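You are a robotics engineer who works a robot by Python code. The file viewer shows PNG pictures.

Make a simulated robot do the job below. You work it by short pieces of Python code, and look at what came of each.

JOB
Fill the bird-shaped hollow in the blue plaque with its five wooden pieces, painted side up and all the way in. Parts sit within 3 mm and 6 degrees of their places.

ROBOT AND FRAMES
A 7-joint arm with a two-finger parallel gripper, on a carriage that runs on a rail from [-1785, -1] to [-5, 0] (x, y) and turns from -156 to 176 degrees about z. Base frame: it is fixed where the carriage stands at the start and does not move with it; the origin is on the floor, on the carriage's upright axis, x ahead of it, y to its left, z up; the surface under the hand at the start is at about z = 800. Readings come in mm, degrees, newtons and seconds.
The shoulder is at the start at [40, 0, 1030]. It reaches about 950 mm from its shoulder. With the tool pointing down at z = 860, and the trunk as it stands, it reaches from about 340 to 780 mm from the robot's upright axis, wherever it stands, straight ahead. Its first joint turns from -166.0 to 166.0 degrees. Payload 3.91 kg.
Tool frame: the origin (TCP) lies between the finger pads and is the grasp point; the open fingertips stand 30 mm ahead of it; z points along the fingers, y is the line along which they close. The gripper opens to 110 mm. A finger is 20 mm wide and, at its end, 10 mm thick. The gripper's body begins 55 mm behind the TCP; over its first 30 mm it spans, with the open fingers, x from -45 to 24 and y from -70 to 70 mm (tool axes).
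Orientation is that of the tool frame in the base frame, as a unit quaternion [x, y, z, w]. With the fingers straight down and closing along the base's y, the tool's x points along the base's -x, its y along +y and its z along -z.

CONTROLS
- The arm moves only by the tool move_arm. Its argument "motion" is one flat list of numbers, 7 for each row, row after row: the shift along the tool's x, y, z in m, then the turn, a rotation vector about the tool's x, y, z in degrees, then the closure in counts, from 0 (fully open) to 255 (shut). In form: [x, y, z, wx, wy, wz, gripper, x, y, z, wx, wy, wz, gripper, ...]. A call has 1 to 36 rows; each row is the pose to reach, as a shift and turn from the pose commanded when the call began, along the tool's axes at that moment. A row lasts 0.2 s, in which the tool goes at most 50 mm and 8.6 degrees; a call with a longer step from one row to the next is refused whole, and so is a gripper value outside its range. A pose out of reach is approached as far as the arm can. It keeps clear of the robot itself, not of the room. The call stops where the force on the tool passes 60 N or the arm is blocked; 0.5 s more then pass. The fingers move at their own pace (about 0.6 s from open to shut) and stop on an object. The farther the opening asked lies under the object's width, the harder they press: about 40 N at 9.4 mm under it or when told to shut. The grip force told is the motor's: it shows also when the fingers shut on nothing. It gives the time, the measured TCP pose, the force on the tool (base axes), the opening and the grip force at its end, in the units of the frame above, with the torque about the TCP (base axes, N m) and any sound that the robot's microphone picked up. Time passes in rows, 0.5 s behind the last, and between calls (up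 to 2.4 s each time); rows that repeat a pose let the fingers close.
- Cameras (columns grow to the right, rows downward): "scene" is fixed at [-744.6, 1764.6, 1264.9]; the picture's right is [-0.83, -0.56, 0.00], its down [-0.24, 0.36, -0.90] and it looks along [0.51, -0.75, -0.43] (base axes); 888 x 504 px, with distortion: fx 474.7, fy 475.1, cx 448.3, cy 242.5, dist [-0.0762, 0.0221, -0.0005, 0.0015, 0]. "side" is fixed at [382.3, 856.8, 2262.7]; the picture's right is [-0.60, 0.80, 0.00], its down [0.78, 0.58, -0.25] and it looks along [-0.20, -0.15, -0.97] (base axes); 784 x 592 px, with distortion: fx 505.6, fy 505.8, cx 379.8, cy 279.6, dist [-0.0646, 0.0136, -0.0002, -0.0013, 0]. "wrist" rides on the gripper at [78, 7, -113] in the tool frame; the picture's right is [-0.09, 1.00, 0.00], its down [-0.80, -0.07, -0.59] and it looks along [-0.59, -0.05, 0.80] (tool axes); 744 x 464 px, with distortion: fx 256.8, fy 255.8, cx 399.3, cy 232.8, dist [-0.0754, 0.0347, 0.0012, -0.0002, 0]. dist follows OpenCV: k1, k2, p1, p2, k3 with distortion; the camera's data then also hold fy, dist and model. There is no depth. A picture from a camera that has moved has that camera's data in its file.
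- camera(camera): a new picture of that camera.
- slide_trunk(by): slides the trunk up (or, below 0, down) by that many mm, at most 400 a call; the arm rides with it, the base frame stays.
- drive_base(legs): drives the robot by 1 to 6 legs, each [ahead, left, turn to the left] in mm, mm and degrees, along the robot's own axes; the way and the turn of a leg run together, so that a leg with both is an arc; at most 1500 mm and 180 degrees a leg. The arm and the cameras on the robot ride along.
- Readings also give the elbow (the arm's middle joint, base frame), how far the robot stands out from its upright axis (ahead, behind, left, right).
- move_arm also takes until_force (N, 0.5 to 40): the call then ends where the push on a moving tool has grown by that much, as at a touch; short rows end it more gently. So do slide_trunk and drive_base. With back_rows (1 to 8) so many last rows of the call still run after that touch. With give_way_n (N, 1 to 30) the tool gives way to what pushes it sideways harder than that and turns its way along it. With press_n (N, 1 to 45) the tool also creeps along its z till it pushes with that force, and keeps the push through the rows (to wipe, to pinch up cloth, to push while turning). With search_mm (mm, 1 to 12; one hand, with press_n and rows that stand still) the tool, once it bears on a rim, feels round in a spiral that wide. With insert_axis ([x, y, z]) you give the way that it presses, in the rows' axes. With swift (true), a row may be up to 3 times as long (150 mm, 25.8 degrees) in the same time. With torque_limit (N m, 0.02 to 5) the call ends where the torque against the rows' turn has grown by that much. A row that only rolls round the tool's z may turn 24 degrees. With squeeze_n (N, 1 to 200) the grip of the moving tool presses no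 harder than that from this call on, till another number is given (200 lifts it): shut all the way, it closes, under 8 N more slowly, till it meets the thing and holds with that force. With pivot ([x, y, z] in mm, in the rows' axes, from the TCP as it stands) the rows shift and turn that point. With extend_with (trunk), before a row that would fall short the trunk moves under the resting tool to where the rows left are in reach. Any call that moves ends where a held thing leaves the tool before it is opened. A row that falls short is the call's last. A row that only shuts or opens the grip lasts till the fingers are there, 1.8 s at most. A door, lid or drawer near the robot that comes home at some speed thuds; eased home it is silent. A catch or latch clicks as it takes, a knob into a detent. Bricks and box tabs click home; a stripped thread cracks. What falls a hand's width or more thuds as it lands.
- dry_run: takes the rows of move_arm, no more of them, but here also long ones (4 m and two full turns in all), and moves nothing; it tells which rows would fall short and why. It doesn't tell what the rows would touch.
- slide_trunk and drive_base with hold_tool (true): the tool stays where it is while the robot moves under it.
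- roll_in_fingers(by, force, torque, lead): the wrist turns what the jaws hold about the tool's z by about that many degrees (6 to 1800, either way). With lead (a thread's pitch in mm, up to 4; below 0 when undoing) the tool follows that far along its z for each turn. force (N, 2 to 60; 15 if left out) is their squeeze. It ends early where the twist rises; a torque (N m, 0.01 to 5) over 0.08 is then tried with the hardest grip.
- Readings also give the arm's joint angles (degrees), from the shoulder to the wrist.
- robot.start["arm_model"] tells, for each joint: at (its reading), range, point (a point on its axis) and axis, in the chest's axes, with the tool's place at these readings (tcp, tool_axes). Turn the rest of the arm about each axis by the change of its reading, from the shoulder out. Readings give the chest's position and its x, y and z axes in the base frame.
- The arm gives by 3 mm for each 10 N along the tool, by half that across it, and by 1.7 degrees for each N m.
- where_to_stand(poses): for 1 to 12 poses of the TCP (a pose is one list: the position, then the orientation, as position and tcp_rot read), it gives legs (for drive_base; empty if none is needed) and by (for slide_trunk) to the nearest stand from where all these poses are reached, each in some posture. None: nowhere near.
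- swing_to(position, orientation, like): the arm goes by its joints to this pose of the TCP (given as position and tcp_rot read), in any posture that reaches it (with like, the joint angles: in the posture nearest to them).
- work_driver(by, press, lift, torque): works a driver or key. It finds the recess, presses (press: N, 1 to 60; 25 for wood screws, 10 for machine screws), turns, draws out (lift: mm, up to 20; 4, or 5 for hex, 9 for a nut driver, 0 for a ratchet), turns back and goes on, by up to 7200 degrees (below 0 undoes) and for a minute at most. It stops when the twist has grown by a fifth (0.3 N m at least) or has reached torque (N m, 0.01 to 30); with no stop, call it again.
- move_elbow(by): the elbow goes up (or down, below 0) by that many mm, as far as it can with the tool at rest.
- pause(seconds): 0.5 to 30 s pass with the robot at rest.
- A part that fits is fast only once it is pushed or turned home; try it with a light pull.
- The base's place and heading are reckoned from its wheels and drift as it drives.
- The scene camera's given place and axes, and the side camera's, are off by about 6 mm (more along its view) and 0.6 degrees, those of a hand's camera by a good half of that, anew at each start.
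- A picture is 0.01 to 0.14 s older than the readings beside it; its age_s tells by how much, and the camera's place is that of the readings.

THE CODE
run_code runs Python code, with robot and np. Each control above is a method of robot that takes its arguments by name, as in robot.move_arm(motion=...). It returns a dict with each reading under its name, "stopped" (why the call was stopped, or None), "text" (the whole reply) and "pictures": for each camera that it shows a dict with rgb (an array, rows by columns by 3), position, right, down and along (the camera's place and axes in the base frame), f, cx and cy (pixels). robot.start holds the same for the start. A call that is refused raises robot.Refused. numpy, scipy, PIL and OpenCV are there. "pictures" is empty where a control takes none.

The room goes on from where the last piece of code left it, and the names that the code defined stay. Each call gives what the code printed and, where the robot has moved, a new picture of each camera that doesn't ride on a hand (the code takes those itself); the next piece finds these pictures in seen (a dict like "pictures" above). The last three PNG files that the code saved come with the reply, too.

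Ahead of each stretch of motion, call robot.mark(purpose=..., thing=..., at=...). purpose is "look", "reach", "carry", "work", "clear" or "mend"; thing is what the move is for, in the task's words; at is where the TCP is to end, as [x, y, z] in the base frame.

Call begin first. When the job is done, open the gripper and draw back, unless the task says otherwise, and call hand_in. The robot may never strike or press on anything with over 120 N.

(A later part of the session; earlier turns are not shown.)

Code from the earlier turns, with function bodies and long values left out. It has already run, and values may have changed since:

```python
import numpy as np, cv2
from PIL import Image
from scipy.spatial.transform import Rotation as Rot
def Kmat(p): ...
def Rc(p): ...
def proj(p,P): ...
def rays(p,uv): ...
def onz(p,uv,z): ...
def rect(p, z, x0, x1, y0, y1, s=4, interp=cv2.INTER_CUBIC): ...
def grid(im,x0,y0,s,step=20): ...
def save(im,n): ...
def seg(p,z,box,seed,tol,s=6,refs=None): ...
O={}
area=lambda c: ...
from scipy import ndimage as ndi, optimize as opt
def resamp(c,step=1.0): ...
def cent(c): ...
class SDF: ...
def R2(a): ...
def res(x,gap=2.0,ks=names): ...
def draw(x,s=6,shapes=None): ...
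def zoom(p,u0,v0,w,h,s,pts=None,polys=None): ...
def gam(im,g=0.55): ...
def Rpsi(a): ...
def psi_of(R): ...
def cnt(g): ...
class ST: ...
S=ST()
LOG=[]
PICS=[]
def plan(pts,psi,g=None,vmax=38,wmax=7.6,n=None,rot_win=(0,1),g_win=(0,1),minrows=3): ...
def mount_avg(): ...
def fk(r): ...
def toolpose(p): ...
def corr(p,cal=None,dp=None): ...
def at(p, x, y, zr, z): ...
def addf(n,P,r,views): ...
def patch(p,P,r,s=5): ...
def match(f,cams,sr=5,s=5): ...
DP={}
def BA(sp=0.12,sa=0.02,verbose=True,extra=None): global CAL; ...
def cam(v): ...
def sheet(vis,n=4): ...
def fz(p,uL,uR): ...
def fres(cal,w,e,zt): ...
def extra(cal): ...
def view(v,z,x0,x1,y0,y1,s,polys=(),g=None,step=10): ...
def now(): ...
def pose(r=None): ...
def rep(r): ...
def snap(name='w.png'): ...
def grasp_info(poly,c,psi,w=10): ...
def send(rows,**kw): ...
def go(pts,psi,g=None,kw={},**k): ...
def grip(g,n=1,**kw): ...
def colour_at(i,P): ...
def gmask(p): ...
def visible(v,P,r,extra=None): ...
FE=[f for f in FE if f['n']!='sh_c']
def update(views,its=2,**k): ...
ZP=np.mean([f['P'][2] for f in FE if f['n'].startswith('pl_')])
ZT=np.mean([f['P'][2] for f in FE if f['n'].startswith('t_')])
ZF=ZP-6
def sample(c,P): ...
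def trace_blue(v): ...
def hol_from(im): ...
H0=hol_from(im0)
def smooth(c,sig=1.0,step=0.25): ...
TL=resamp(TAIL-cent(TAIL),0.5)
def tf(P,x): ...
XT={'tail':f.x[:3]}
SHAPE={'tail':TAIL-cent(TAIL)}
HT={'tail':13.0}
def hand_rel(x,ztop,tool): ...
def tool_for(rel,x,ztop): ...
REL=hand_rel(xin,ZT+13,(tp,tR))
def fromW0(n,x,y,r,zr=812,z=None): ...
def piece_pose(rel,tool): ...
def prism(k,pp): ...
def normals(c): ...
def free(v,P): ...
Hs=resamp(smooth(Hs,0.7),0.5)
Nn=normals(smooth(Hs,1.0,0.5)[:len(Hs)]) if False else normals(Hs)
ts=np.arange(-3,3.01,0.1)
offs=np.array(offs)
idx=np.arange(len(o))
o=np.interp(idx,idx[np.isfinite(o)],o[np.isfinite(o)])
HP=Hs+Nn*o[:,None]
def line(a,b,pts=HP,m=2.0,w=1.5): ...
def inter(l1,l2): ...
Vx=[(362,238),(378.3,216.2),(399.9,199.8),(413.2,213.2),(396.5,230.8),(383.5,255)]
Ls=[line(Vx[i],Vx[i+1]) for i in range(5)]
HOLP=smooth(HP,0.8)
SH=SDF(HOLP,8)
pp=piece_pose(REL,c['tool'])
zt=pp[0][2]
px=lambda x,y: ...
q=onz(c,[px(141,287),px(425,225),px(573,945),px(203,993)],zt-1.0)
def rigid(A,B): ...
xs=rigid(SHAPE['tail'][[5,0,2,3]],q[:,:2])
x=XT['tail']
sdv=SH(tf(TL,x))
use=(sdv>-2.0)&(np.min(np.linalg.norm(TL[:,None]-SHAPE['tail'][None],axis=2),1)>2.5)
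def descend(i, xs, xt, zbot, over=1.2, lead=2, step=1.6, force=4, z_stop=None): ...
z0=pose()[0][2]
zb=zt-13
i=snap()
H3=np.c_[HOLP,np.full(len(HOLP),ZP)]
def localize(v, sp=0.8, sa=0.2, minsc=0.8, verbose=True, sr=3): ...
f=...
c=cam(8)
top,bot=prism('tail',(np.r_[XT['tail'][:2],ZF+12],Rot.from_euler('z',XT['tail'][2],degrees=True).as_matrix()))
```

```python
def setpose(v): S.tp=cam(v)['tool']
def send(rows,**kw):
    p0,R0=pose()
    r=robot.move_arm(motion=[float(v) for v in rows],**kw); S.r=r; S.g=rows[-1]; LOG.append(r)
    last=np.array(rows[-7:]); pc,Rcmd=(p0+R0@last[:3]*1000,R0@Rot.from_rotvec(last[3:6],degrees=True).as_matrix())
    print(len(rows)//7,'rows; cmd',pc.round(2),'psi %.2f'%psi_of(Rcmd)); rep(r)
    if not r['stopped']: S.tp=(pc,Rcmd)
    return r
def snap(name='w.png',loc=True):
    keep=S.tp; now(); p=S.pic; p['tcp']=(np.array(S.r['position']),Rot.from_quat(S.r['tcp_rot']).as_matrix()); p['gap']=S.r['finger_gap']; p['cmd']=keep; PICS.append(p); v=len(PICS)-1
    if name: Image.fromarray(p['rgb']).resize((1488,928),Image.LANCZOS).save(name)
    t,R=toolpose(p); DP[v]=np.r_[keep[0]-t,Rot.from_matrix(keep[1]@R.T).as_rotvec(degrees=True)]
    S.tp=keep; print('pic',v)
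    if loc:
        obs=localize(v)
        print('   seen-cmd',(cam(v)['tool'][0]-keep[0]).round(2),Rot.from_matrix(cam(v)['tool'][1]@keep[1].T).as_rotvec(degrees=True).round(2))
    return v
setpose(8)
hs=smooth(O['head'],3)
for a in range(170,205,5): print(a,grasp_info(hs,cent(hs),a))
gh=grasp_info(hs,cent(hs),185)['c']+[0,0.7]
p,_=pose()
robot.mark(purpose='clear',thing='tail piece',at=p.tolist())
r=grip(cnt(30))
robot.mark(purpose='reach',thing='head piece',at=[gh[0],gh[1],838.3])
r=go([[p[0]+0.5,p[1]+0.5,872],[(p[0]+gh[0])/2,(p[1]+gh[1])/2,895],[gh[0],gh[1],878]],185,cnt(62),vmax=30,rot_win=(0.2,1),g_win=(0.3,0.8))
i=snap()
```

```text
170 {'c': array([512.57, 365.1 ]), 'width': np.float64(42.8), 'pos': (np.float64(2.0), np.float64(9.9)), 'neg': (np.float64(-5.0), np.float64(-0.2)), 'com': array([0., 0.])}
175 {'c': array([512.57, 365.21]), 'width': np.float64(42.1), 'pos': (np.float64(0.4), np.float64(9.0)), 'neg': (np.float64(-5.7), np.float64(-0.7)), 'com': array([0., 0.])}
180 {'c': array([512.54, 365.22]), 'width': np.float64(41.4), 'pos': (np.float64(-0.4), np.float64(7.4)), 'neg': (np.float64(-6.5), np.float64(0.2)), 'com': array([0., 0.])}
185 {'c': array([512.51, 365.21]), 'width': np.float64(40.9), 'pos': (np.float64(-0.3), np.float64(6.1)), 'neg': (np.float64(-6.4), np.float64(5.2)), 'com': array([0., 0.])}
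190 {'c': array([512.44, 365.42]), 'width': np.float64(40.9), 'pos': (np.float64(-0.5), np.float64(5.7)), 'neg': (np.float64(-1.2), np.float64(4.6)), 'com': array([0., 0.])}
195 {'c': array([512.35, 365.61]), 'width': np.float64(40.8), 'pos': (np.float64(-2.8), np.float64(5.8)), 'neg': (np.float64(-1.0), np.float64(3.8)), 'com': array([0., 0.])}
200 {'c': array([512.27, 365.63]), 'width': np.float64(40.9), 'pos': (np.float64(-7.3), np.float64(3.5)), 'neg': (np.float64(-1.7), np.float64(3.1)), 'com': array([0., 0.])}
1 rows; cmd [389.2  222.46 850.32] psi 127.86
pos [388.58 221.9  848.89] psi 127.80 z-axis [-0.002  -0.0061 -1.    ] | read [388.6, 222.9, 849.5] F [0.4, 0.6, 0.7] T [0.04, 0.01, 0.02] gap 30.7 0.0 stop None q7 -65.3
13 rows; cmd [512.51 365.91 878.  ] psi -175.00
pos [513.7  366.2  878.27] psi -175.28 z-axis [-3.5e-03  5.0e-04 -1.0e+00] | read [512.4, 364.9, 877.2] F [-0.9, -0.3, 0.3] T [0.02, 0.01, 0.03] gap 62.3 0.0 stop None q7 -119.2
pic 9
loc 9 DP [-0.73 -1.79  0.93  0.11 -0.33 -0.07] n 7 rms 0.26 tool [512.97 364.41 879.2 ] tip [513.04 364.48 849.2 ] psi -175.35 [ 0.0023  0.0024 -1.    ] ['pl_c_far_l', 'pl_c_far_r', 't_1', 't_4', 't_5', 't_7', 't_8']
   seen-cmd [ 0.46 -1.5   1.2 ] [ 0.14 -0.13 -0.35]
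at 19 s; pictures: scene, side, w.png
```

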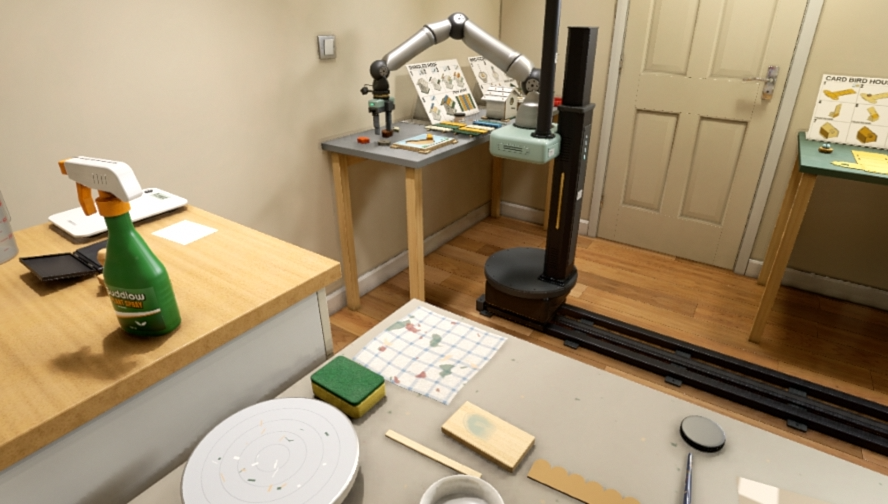

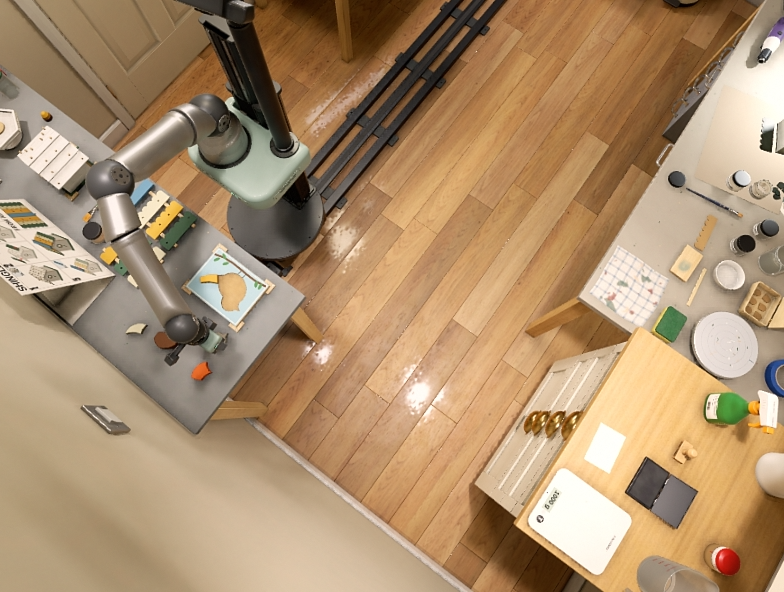

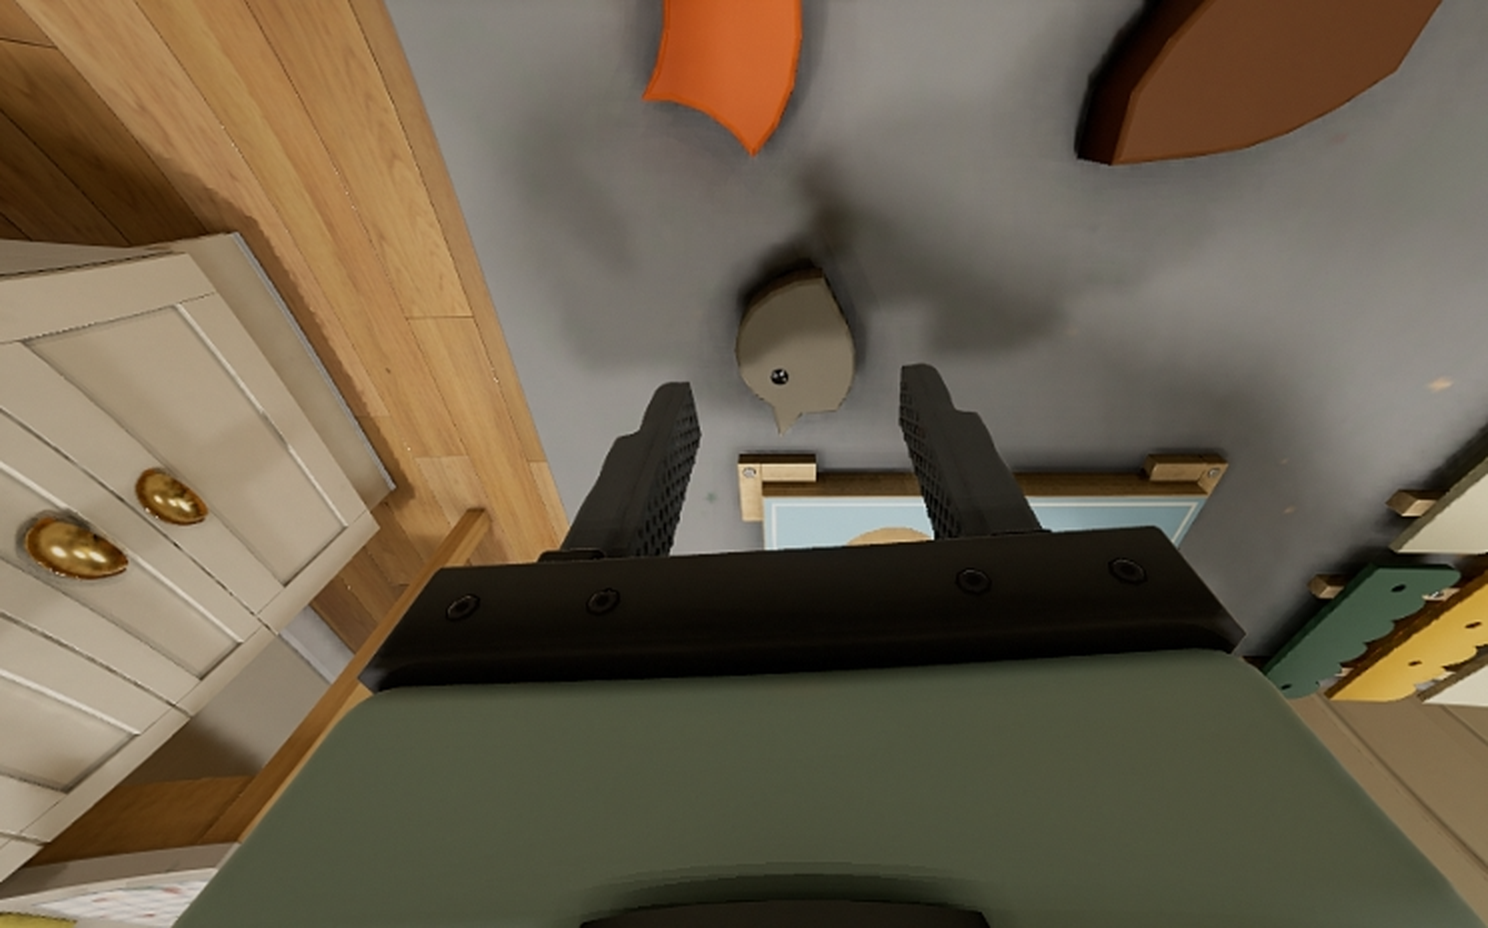

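```python
def update(views,its=2,minsc=0.82,verbose=False,**k):
    for f in FE:
        for v in views:
            if v not in f['v'] and v not in f.get('no',[]) and f.get('dead',1e9)>v and visible(v,f['P'],f['r']+0.5): f['v'].append(v)
    for it in range(its):
        cams={v:cam(v) for v in range(len(PICS))}
        vis=[match(f,cams,sr=3) for f in FE]
        for f in FE:
            for v in list(f['obs']):
                if v!=f['v'][0] and f['sc'][v]<minsc: del f['obs'][v]
        BA(verbose=verbose and it==its-1,extra=extra,**k)
    global ZP,ZT,ZF
    ZP=np.mean([f['P'][2] for f in FE if f['n'].startswith('pl_') and len(f['obs'])>1]); ZT=np.mean([f['P'][2] for f in FE if f['n'].startswith('t_') and len(f['obs'])>1]); ZF=ZP-6; print('ZP,ZT',ZP,ZT)
    return vis
PL0={f['n']:f['P'].copy() for f in FE if f['n'].startswith('pl_')}
vis=update(list(range(10)),sp=0.5,sa=0.12,verbose=True)
def plaque_shift():
    A=np.array([PL0[f['n']] for f in FE if f['n'] in PL0 and len(f['obs'])>1]); B=np.array([f['P'] for f in FE if f['n'] in PL0 and len(f['obs'])>1])
    x=rigid(A[:,:2],B[:,:2]); print('plaque frame shift',(B-A).mean(0).round(2),round(x[2],3),'scale',np.std(B[:,:2]-B[:,:2].mean(0))/np.std(A[:,:2]-A[:,:2].mean(0))); return x
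xsft=plaque_shift()
save(np.hstack([view(9,ZT+13,470,550,333,398,11,g=0.7,step=5),view(7,ZT+13,470,550,333,398,11,step=5)]),'a.png')
save(np.hstack([view(9,ZT+13,560,640,355,420,11,step=5),view(9,ZT+21,560,640,215,280,11,g=0.7,step=5)]),'b.png')
```

```text
CAL [-0.47 -0.65  3.47 -0.23  0.06 -0.51] sd [0.28 0.24 0.34 0.06 0.08 0.1 ] cost 36.1 n 178
CAL [-0.47 -0.65  3.47 -0.23  0.06 -0.51] sd [0.28 0.24 0.34 0.06 0.08 0.1 ] cost 36.4 n 180
pl_c_far_l [444.4 185.4 817.9] {0: [-0.0, -0.0], 1: [-0.1, 0.1], 2: [-0.0, 0.0], 3: [0.0, -0.0], 4: [0.1, 0.0], 5: [0.1, -0.0], 7: [0.1, -0.2], 6: [0.0, 0.0], 9: [-0.2, -0.1]} {1: 0.92, 2: 0.92, 3: 0.91, 4: 0.87, 5: 0.85, 7: 0.83, 6: 0.85, 8: 0.81, 9: 0.93}
pl_c_far_r [444.2 375.8 817.8] {0: [0.0, 0.0], 1: [-0.0, 0.0], 2: [0.1, 0.0], 3: [0.1, -0.0], 4: [-0.1, 0.1], 9: [0.1, 0.1]} {1: 0.98, 2: 0.93, 3: 0.92, 4: 0.94, 9: 0.93}
pl_leaf4 [317.  346.7 817.9] {0: [0.0, -0.1], 1: [-0.0, 0.0]} {1: 0.99}
pl_leaf5 [314.9 360.9 817.9] {0: [0.0, -0.1], 1: [-0.0, 0.0]} {1: 0.99}
pl_leg1 [314.8 285.3 817.8] {0: [0.1, 0.1], 1: [0.0, -0.1]} {1: 0.93}
pl_leg2 [314.6 303.3 817.8] {0: [-0.0, 0.0], 1: [0.0, -0.0]} {1: 0.99}
pl_tail1 [399.7 200.6 817.8] {0: [-0.3, 0.0], 1: [-0.1, -0.2], 2: [0.1, 0.0], 3: [0.0, -0.0], 7: [-0.5, 0.1]} {1: 0.94, 2: 0.93, 3: 0.9, 7: 0.94}
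pl_tail2 [412.9 213.7 817.9] {0: [0.0, 0.2], 1: [-0.1, 0.0], 2: [-0.0, 0.2], 3: [-0.1, 0.0], 7: [0.6, 0.3], 4: [-0.0, -0.1]} {1: 0.94, 2: 0.94, 3: 0.92, 7: 0.82, 4: 0.94}
pl_notch [383.4 256.3 817.9] {0: [0.1, -0.2], 1: [0.1, 0.0], 2: [-0.2, -0.1]} {1: 0.93, 2: 0.87}
pl_neck [405.7 292.5 817.8] {0: [0.1, 0.4], 1: [0.1, 0.2], 2: [0.0, -0.1], 3: [-0.1, 0.0], 4: [0.0, -0.2]} {1: 0.96, 2: 0.94, 3: 0.93, 4: 0.94}
t_1 [495.6  95.4 800. ] {1: [-0.2, 0.0], 0: [-0.0, -0.0], 2: [-0.3, 0.1], 3: [-0.2, 0.0], 4: [0.4, 0.0], 5: [-0.0, -0.0], 6: [0.0, -0.1], 9: [-0.1, 0.1]} {0: 0.97, 2: 0.85, 3: 0.92, 4: 0.87, 5: 0.86, 6: 0.86, 9: 0.98}
t_2 [577.5 129.8 800. ] {1: [-0.1, -0.1], 2: [0.1, -0.2], 5: [0.1, 0.1], 6: [-0.1, 0.1]} {2: 0.96, 4: 0.71, 5: 0.82, 6: 0.9}
t_3 [646.1 105.6 800. ] {1: [0.2, -0.0], 0: [0.1, 0.1], 4: [-0.0, 0.1], 5: [-0.1, -0.1], 6: [0.0, -0.0]} {0: 0.96, 2: 0.48, 4: 0.98, 5: 0.98, 6: 0.98}
t_4 [423.8 114.3 800. ] {0: [0.0, -0.0], 2: [0.1, -0.0], 3: [0.0, 0.0], 9: [0.1, -0.1]} {1: 0.65, 2: 0.93, 3: 0.93, 9: 0.83}
t_5 [436.2 408.4 800. ] {0: [0.1, -0.1], 1: [-0.1, -0.0]} {1: 0.99, 2: 0.8, 3: 0.43, 4: -1}
t_6 [661.1  69.7 800. ] {2: [-0.1, 0.0], 1: [0.1, 0.1], 3: [-0.0, -0.1], 4: [0.0, -0.0], 5: [0.0, 0.0], 6: [-0.0, -0.0]} {1: 0.95, 3: 0.97, 4: 0.96, 5: 0.96, 6: 0.97}
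t_7 [582.  193.1 799.9] {2: [0.2, -0.0], 0: [0.2, 0.1], 9: [0.1, 0.0]} {1: 0.28, 0: 0.94, 4: 0.26, 5: -1, 6: -1, 9: 0.9}
t_8 [455.4 135.3 800. ] {3: [0.1, -0.0], 0: [0.1, -0.0], 1: [0.3, 0.1], 2: [0.0, 0.0], 4: [-0.3, -0.0]} {0: 0.9, 1: 0.87, 2: 0.98, 4: 0.92, 9: 0.73}
t_9 [518.1 258.8 800. ] {6: [0.1, -0.0], 0: [-0.0, -0.0], 4: [-0.1, 0.1], 5: [-0.0, -0.1], 7: [0.0, -0.0], 8: [-0.1, 0.0]} {0: 0.9, 1: 0.33, 4: 0.95, 5: 0.96, 7: 0.93, 8: 0.93, 9: 0.35}
scr_fl [454.8 175.  808.3] {4: [0.1, -0.0], 1: [0.1, -0.0], 2: [-0.0, 0.0], 3: [0.0, 0.0], 5: [-0.0, -0.0], 6: [-0.1, -0.0]} {0: -1, 1: 0.83, 2: 0.93, 3: 0.95, 5: 0.96, 7: 0.77, 6: 0.97, 8: 0.74, 9: 0.54}
pl_leaf1 [329.2 202.  817.8] {0: [-0.2, 0.1], 7: [-0.0, -0.0], 8: [0.0, 0.1]} {7: 0.94, 8: 0.94}
pl_leaf2 [309.  214.6 817.8] {0: [-0.1, -0.0], 7: [-0.1, -0.0], 8: [0.0, -0.0]} {7: 0.99, 8: 0.99}
pl_br_l [321.  188.5 817.8] {0: [-0.0, -0.0], 7: [-0.0, -0.0], 8: [-0.0, 0.0]} {7: 0.99, 8: 0.99}
pl_c_near_l [301.5 185.5 817.9] {0: [-0.0, -0.1], 7: [0.0, -0.1], 8: [-0.1, 0.0]} {7: 0.97, 8: 0.97}
pl_c_near_r [301.7 375.4 817.8] {0: [-0.0, 0.0], 1: [0.0, -0.0]} {1: 1.0}
t_10 [280.1 115.8 800. ] {0: [0.2, -0.1], 7: [-0.0, 0.0], 8: [0.0, -0.1]} {7: 0.9, 8: 0.83}
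{0: [0.07, 0.68, 0.62, 0.19, -0.06, 0.03], 1: [0.51, 0.35, -0.33, 0.06, -0.02, 0.07], 2: [0.21, 0.25, -0.09, -0.05, -0.05, 0.01], 3: [0.54, -0.37, -0.57, 0.0, 0.0, -0.07], 4: [-0.14, -0.04, -0.18, 0.01, -0.03, 0.02], 5: [-0.47, -0.25, 0.09, -0.05, 0.01, 0.03], 6: [-0.52, -0.33, 0.18, -0.01, 0.01, 0.01], 7: [-0.64, -0.14, -0.82, 0.01, 0.02, -0.08], 8: [0.53, 0.68, 0.91, 0.03, -0.07, 0.09], 9: [-0.13, -0.72, 0.27, -0.0, -0.09, -0.02]}
ZP,ZT 817.846314328305 799.9692201295026
plaque frame shift [-0.31  0.45 -0.89] 0.017 scale 1.0034073196340538
at 19 s; pictures: a.png, b.png
```

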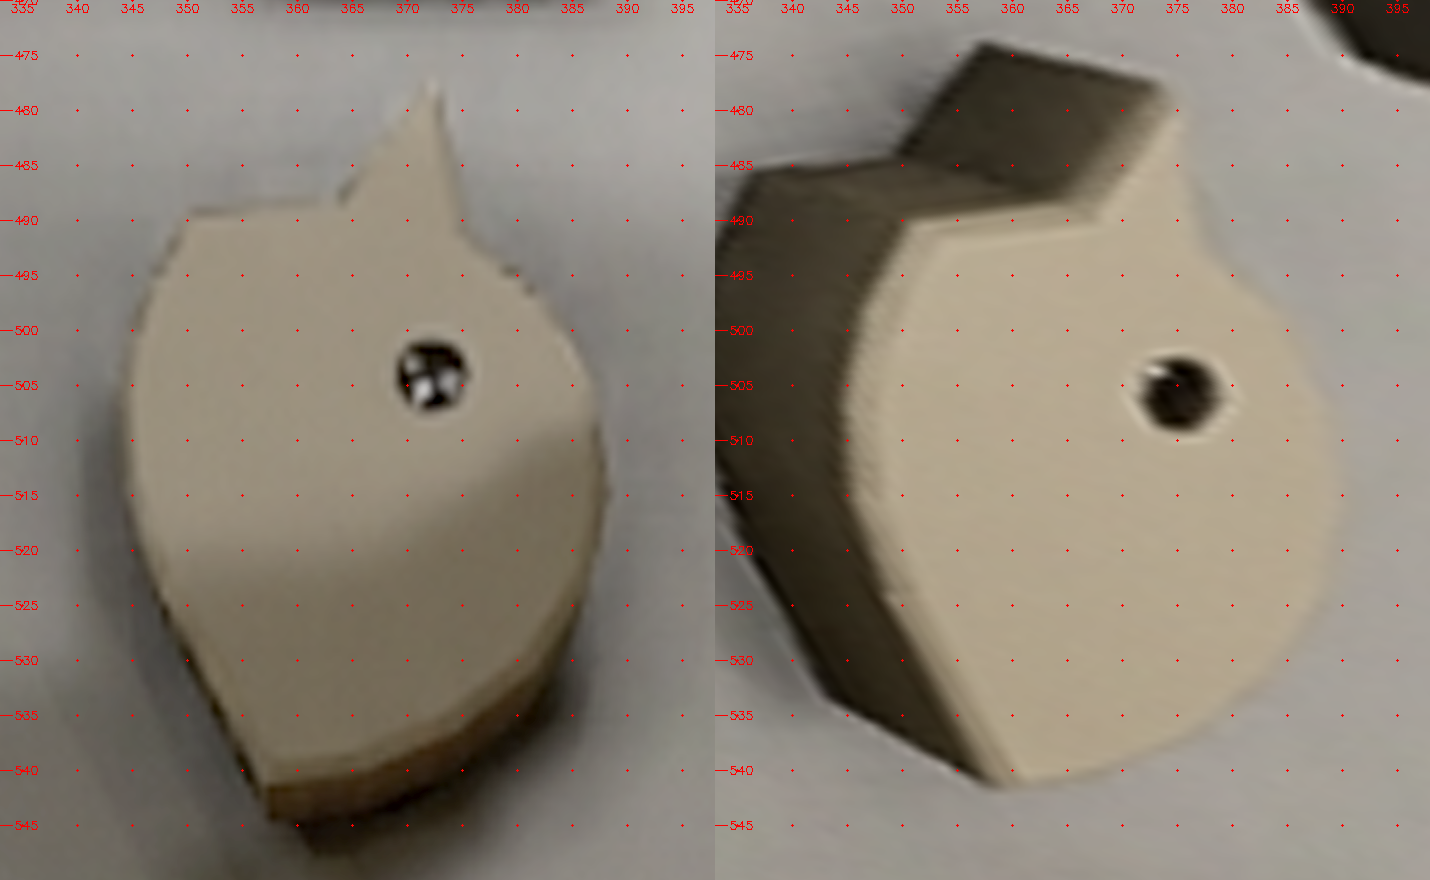

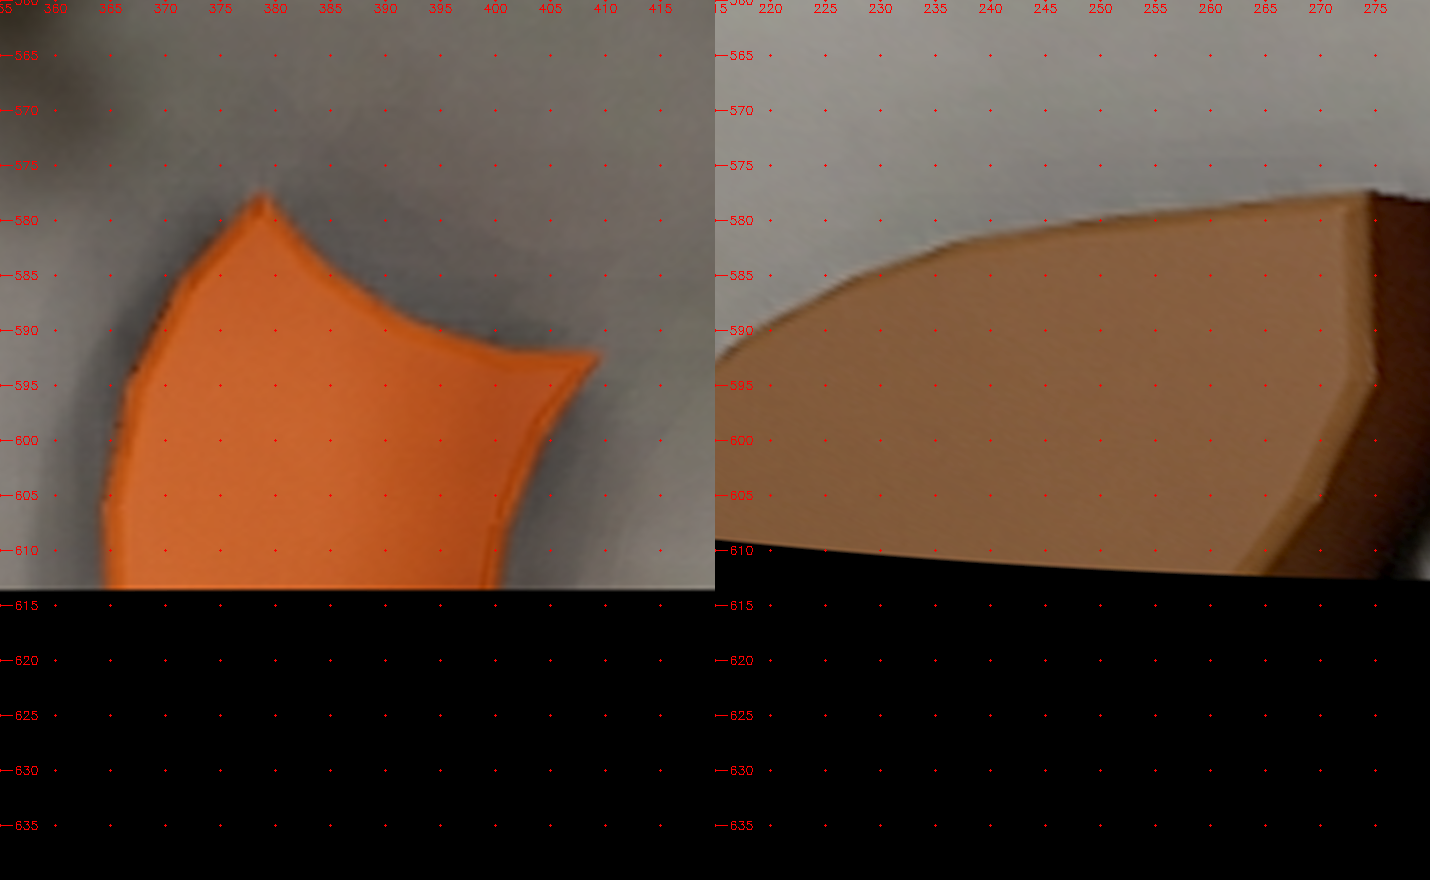

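```python
def rim(Hs,views):
    Hs=resamp(Hs,0.5); Nn=normals(Hs); ts=np.arange(-3,3.01,0.1); offs=[]
    for v in views:
        c=cam(v); P=np.concatenate([Hs[:,None]+Nn[:,None]*ts[None,:,None],np.full((len(Hs),len(ts),1),ZP)],-1)
        I=sample(c,P); B=I[...,2]; ok=free(v,P[:,0])&free(v,P[:,-1])
        out=B[:,-6:].mean(1); o=np.full(len(Hs),np.nan)
        for i in np.where(ok&(out>150))[0]:
            th=out[i]-0.5*(out[i]-100); k=np.where(B[i]<th)[0]
            if len(k) and k[-1]<len(ts)-1: k=k[-1]; o[i]=ts[k]+0.1*(th-B[i,k])/(B[i,k+1]-B[i,k])
        offs.append(o)
    import warnings
    with warnings.catch_warnings():
        warnings.simplefilter('ignore'); o=np.nanmedian(np.array(offs),0)
    idx=np.arange(len(o)); o=np.interp(idx,idx[np.isfinite(o)],o[np.isfinite(o)]); o=ndi.median_filter(o,5,mode='wrap')
    return Hs+Nn*o[:,None]
HOLP=smooth(rim(tf(HOLP,xsft),[0,1,2,3,4,5]),0.6); SH=SDF(HOLP,8); H3=np.c_[HOLP,np.full(len(HOLP),ZP)]
def edges(v,poly,z,rng=1.5,step=0.5,along=3,skip=1.2,usefree=True,wch=(1,1,1)):
    # strongest colour edge along the normals; returns points, weights
    poly=np.asarray(poly,float); c=cam(v) if isinstance(v,int) else v
    Q=resamp(poly,step); N=normals(Q); ts=np.arange(-rng-0.5,rng+0.51,0.1)
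    zz=z(Q) if callable(z) else np.full(len(Q),z)
    P=np.concatenate([Q[:,None]+N[:,None]*ts[None,:,None],np.repeat(zz[:,None,None],len(ts),1)],-1)
    I=sample(c,P)*np.array(wch); I=ndi.gaussian_filter1d(I,along/2,axis=0,mode='wrap')
    G=np.linalg.norm(ndi.gaussian_filter1d(I,2.5,axis=1,order=1),axis=2)*10
    G[:,:5]=0;G[:,-5:]=0; k=np.clip(G.argmax(1),6,len(ts)-7); ii=np.arange(len(Q))
    o=ts[k]+0.1*np.clip(0.5*(G[ii,k-1]-G[ii,k+1])/(G[ii,k-1]-2*G[ii,k]+G[ii,k+1]-1e-9),-1,1)
    w=G[ii,k]*(np.abs(o)<rng-0.15)
    if usefree: w=w*(free(v,P[:,5])&free(v,P[:,-5]))
    return Q+N*o[:,None],w,Q,N,o
def fitpoly(poly,views,z,rng=1.5,its=2,wmin=6):
    poly=np.array(poly,float)
    for it in range(its):
        pts=[];ws=[]
        for v,wt in views:
            E,w,*_=edges(v,poly,z,rng); m=(w>wmin)&(np.linalg.norm(E[:,None]-poly[None],axis=2).min(1)>0.9); pts.append(E[m]); ws.append(np.minimum(w[m],30)/30*wt)
        pts=np.vstack(pts); ws=np.concatenate(ws); n=len(poly)
        def dist(V):
            A=V; B=np.roll(V,-1,0); d=B-A; L=np.linalg.norm(d,axis=1); u=d/L[:,None]
            r=pts[:,None]-A[None]; s=np.clip((r*u).sum(2),0,L); return np.linalg.norm(r-s[...,None]*u,axis=2),r[...,0]*u[:,1]-r[...,1]*u[:,0]
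        k=dist(poly)[0].argmin(1); ii=np.arange(len(pts))
        r=opt.least_squares(lambda x: np.r_[dist(x.reshape(-1,2))[1][ii,k]*np.sqrt(ws),0.25*(x-poly.ravel())],poly.ravel(),loss='soft_l1',f_scale=0.2)
        poly=r.x.reshape(-1,2)
    print('poly rms',np.std(r.fun[:len(pts)]).round(2),len(pts)); return poly
HEAD=[(477.5,372.3),(491.3,375.3),(495.5,380.8),(501,385),(507,387.3),(515,388.2),(524,386),(532,381),(537.5,374),(540.5,366),(541.5,357),(533,352.3),(525,348.3),(516,345),(508,344.2),(498,345.8),(489,350.3),(488.2,364)]
HEAD=fitpoly(HEAD,[(9,1),(0,0.3)],ZT+13)
print(HEAD.round(1).tolist())
SHAPE['head']=HEAD-cent(HEAD); HT['head']=13.0
def fit_in_hollow(k,x,thr=2.5,excl=2.0,gap=None):
    L=resamp(SHAPE[k],0.5); x=np.array(x,float)
    for it in range(3):
        use=(SH(tf(L,x))>-thr)
        use=ndi.binary_erosion(np.r_[use,use,use],iterations=int(excl/0.5))[len(L):2*len(L)]
        f=opt.least_squares(lambda y: SH(tf(L[use],y[:3]))+(y[3] if gap is None else gap),np.r_[x,1],loss='soft_l1',f_scale=0.25); x=f.x[:3]
    print(k,f.x.round(2),'rms',np.std(f.fun).round(2),'n',use.sum()); return x
XT['head']=fit_in_hollow('head',[407.5,322,-79.3]); XT['tail']=fit_in_hollow('tail',XT['tail'])
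x=fit_in_hollow('head',XT['head'],gap=1.15)
save(np.hstack([view(9,ZT+13,470,550,333,398,11,g=0.7,step=5,polys=[HEAD]),view(1,ZP,370,450,292,357+5,11,step=5,polys=[HOLP,tf(SHAPE['head'],XT['head'])])]),'a.png')
for a in range(175,205,4): print(a,grasp_info(HEAD,cent(HEAD),a))
```

```text
poly rms 0.32 562
[[476.2, 372.9], [491.3, 374.4], [496.1, 380.4], [501.4, 384.9], [507.6, 387.3], [514.4, 388.5], [524.7, 386.1], [531.4, 380.8], [536.5, 374.2], [540.1, 365.6], [541.2, 356.9], [532.6, 352.6], [523.8, 347.6], [516.3, 345.3], [506.3, 344.8], [498.7, 345.9], [490.0, 350.4], [488.4, 364.0]]
head [407.3  323.3  -78.85   1.38] rms 0.37 n 232
tail [387.13 227.63  75.45   1.17] rms 0.16 n 236
head [407.56 323.43 -78.25   1.  ] rms 0.38 n 232
175 {'c': array([512.4 , 366.51]), 'width': np.float64(44.2), 'pos': (np.float64(2.3), np.float64(9.1)), 'neg': (np.float64(-1.7), np.float64(0.8)), 'com': array([0., 0.])}
179 {'c': array([512.36, 366.65]), 'width': np.float64(43.8), 'pos': (np.float64(1.8), np.float64(7.6)), 'neg': (np.float64(-2.7), np.float64(-0.3)), 'com': array([0., 0.])}
183 {'c': array([512.29, 366.75]), 'width': np.float64(43.3), 'pos': (np.float64(-3.7), np.float64(8.0)), 'neg': (np.float64(-4.1), np.float64(-1.3)), 'com': array([0., 0.])}
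187 {'c': array([512.26, 366.54]), 'width': np.float64(43.1), 'pos': (np.float64(-2.9), np.float64(1.9)), 'neg': (np.float64(-5.4), np.float64(-0.5)), 'com': array([0., 0.])}
191 {'c': array([512.24, 366.36]), 'width': np.float64(42.9), 'pos': (np.float64(-2.2), np.float64(1.8)), 'neg': (np.float64(-6.6), np.float64(2.0)), 'com': array([0., 0.])}
195 {'c': array([512.2 , 366.37]), 'width': np.float64(42.8), 'pos': (np.float64(-4.8), np.float64(2.6)), 'neg': (np.float64(-3.9), np.float64(1.2)), 'com': array([0., 0.])}
199 {'c': array([512.19, 366.27]), 'width': np.float64(42.8), 'pos': (np.float64(-6.1), np.float64(2.9)), 'neg': (np.float64(-4.1), np.float64(3.9)), 'com': array([0., 0.])}
203 {'c': array([512.22, 366.12]), 'width': np.float64(43.1), 'pos': (np.float64(-5.6), np.float64(-0.8)), 'neg': (np.float64(-4.0), np.float64(3.4)), 'com': array([0., 0.])}
at 19 s; pictures: a.png
```

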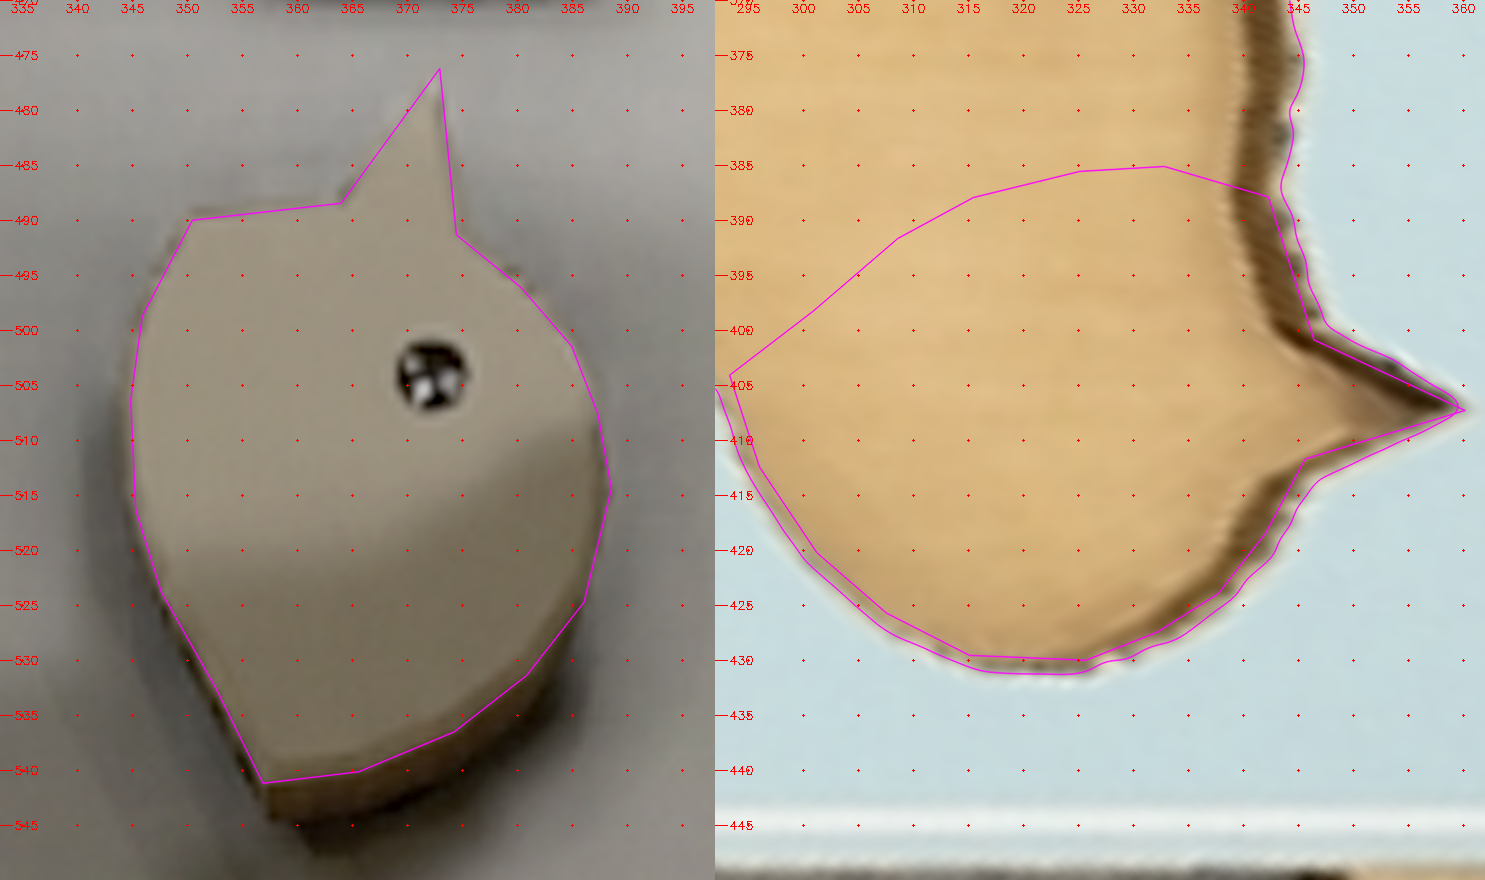

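```python
HEAD[0]=(477.5,372.4); HEAD[1]=(491.2,374.9); HEAD[2]=(495.7,380.6); HEAD[-1]=(488.2,363.9); HEAD[-2]=(489.3,350.2); HEAD[-3]=(498.4,345.7); HEAD[-4]=(506.3,344.4); HEAD[-5]=(516.3,345.0)
SHAPE['head']=HEAD-cent(HEAD); XT['head']=fit_in_hollow('head',XT['head'])
setpose(9); print(pose()[0],psi_of(pose()[1]))
gi=grasp_info(HEAD,cent(HEAD),195); print(gi); g=gi['c']
r=go([[g[0],g[1],856],[g[0],g[1],837.0]],195,cnt(54),vmax=13,rot_win=(0,0.7))
i=snap(None)
save(view(i,ZT+13,470,550,333,398,11,g=0.7,step=5,polys=[HEAD]),'a.png')
col=colour_at(i,[504.3,372.3,ZT+15]); col2=colour_at(i,[520,366,ZT+15]); print(col,col2)
```

```text
head [407.25 323.29 -78.62   1.26] rms 0.2 n 228
[513.57246817 365.48164783 878.53990018] -175.29707226733933
{'c': array([512.09, 366.2 ]), 'width': np.float64(43.1), 'pos': (np.float64(-1.9), np.float64(2.5)), 'neg': (np.float64(-4.1), np.float64(1.2)), 'com': array([0., 0.])}
5 rows; cmd [512.09 366.2  837.  ] psi -165.00
pos [512.35 366.5  836.42] psi -164.82 z-axis [ 0.0058  0.0029 -1.    ] | read [510.3, 367.2, 837.1] F [-0.2, 0.4, -0.2] T [-0.03, 0.0, -0.02] gap 54.2 0.1 stop None q7 -126.9
pic 10
loc 10 DP [-0.14  0.7  -0.07  0.01  0.08 -0.07] n 2 rms 0.03 tool [512.21 367.2  836.35] tip [512.34 367.29 806.35] psi -164.89 [ 0.0044  0.003  -1.    ] ['t_7', 't_8']
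   seen-cmd [ 0.12  1.   -0.65] [ 0.17 -0.25  0.11]
[13.    9.96  6.4 ] [85.08 76.12 57.96]
at 20 s; pictures: scene, side, a.png
```

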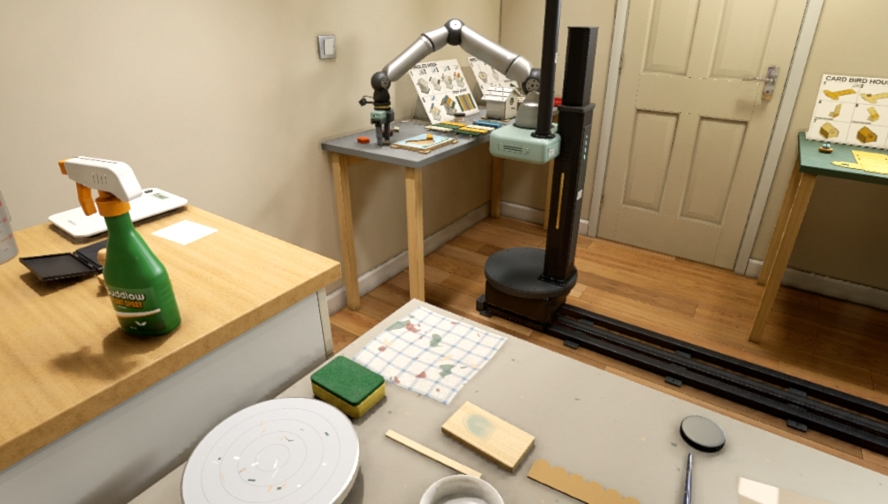

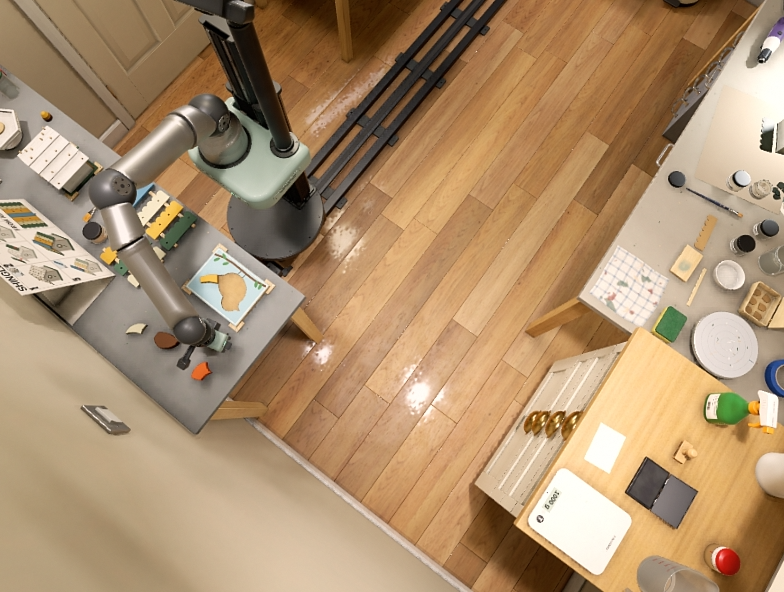

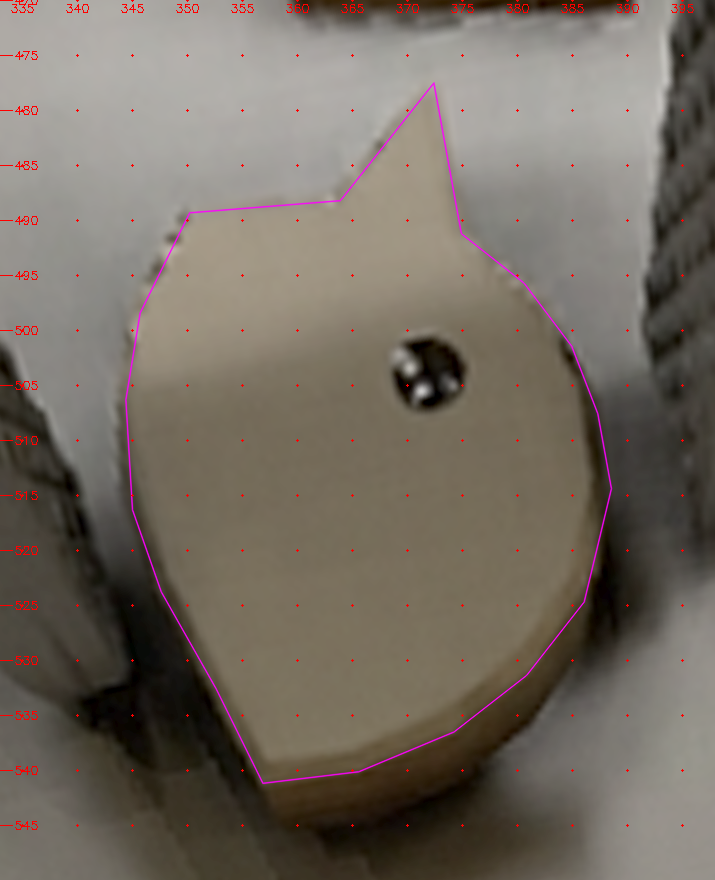

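```python
def carry(k,xin,hover=13,top=888,vmax=30,arrive=(3,0)):
    global REL
    REL=hand_rel(xin,ZT+HT[k],pose())
    tt,tRR=tool_for(REL,XT[k],ZF+HT[k]); print('place tool',tt.round(2),psi_of(tRR))
    robot.mark(purpose='carry',thing=k+' piece',at=tt.tolist())
    p,_=pose(); u=(tt-p)[:2]; u/=np.linalg.norm(u)
    return go([[p[0]+2*u[0],p[1]+2*u[1],p[2]+30],[(p[0]+tt[0])/2,(p[1]+tt[1])/2,top],[tt[0]-3*u[0],tt[1]-3*u[1],tt[2]+hover+15],[tt[0],tt[1],tt[2]+hover]],psi_of(tRR),vmax=vmax,rot_win=(0.1,0.88))
r=grip(255,squeeze_n=25)
j=snap(None,loc=False); DP[j]=DP[10].copy()
save(view(j,ZT+13,470,550,333,398,11,g=0.7,step=5,polys=[HEAD]),'a.png')
if 40<r['finger_gap']<45:
    r=carry('head',np.r_[cent(HEAD),0])
    i=snap()
```

```text
1 rows; cmd [512.09 366.2  837.  ] psi -165.00
pos [511.93 366.48 836.75] psi -164.76 z-axis [ 0.0054  0.0025 -1.    ] | read [511.6, 366.3, 836.8] F [-0.3, 0.9, -0.2] T [-0.04, 0.03, -0.01] gap 42.0 23.6 stop None q7 -127.0
pic 11
place tool [407.71 323.52 848.88] 116.37911311090623
16 rows; cmd [407.71 323.52 861.88] psi 116.38
pos [407.9  320.92 860.78] psi 116.62 z-axis [ 0.0025 -0.002  -1.    ] | read [406.4, 322.9, 860.9] F [0.3, -0.1, 0.5] T [-0.02, 0.01, -0.01] gap 42.0 23.7 stop None q7 -50.1
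pic 12
loc 12 DP [-0.23  2.71  0.21  0.01  0.03  0.07] n 4 rms 0.21 tool [407.67 323.63 861.  ] tip [407.73 323.58 831.  ] psi 116.69 [ 0.002  -0.0018 -1.    ] ['pl_leg1', 'pl_leg2', 'pl_neck', 'pl_leaf2']
   seen-cmd [-0.04  0.11 -0.88] [-0.1  -0.11  0.31]
at 25 s; pictures: scene, side, a.png, w.png
```

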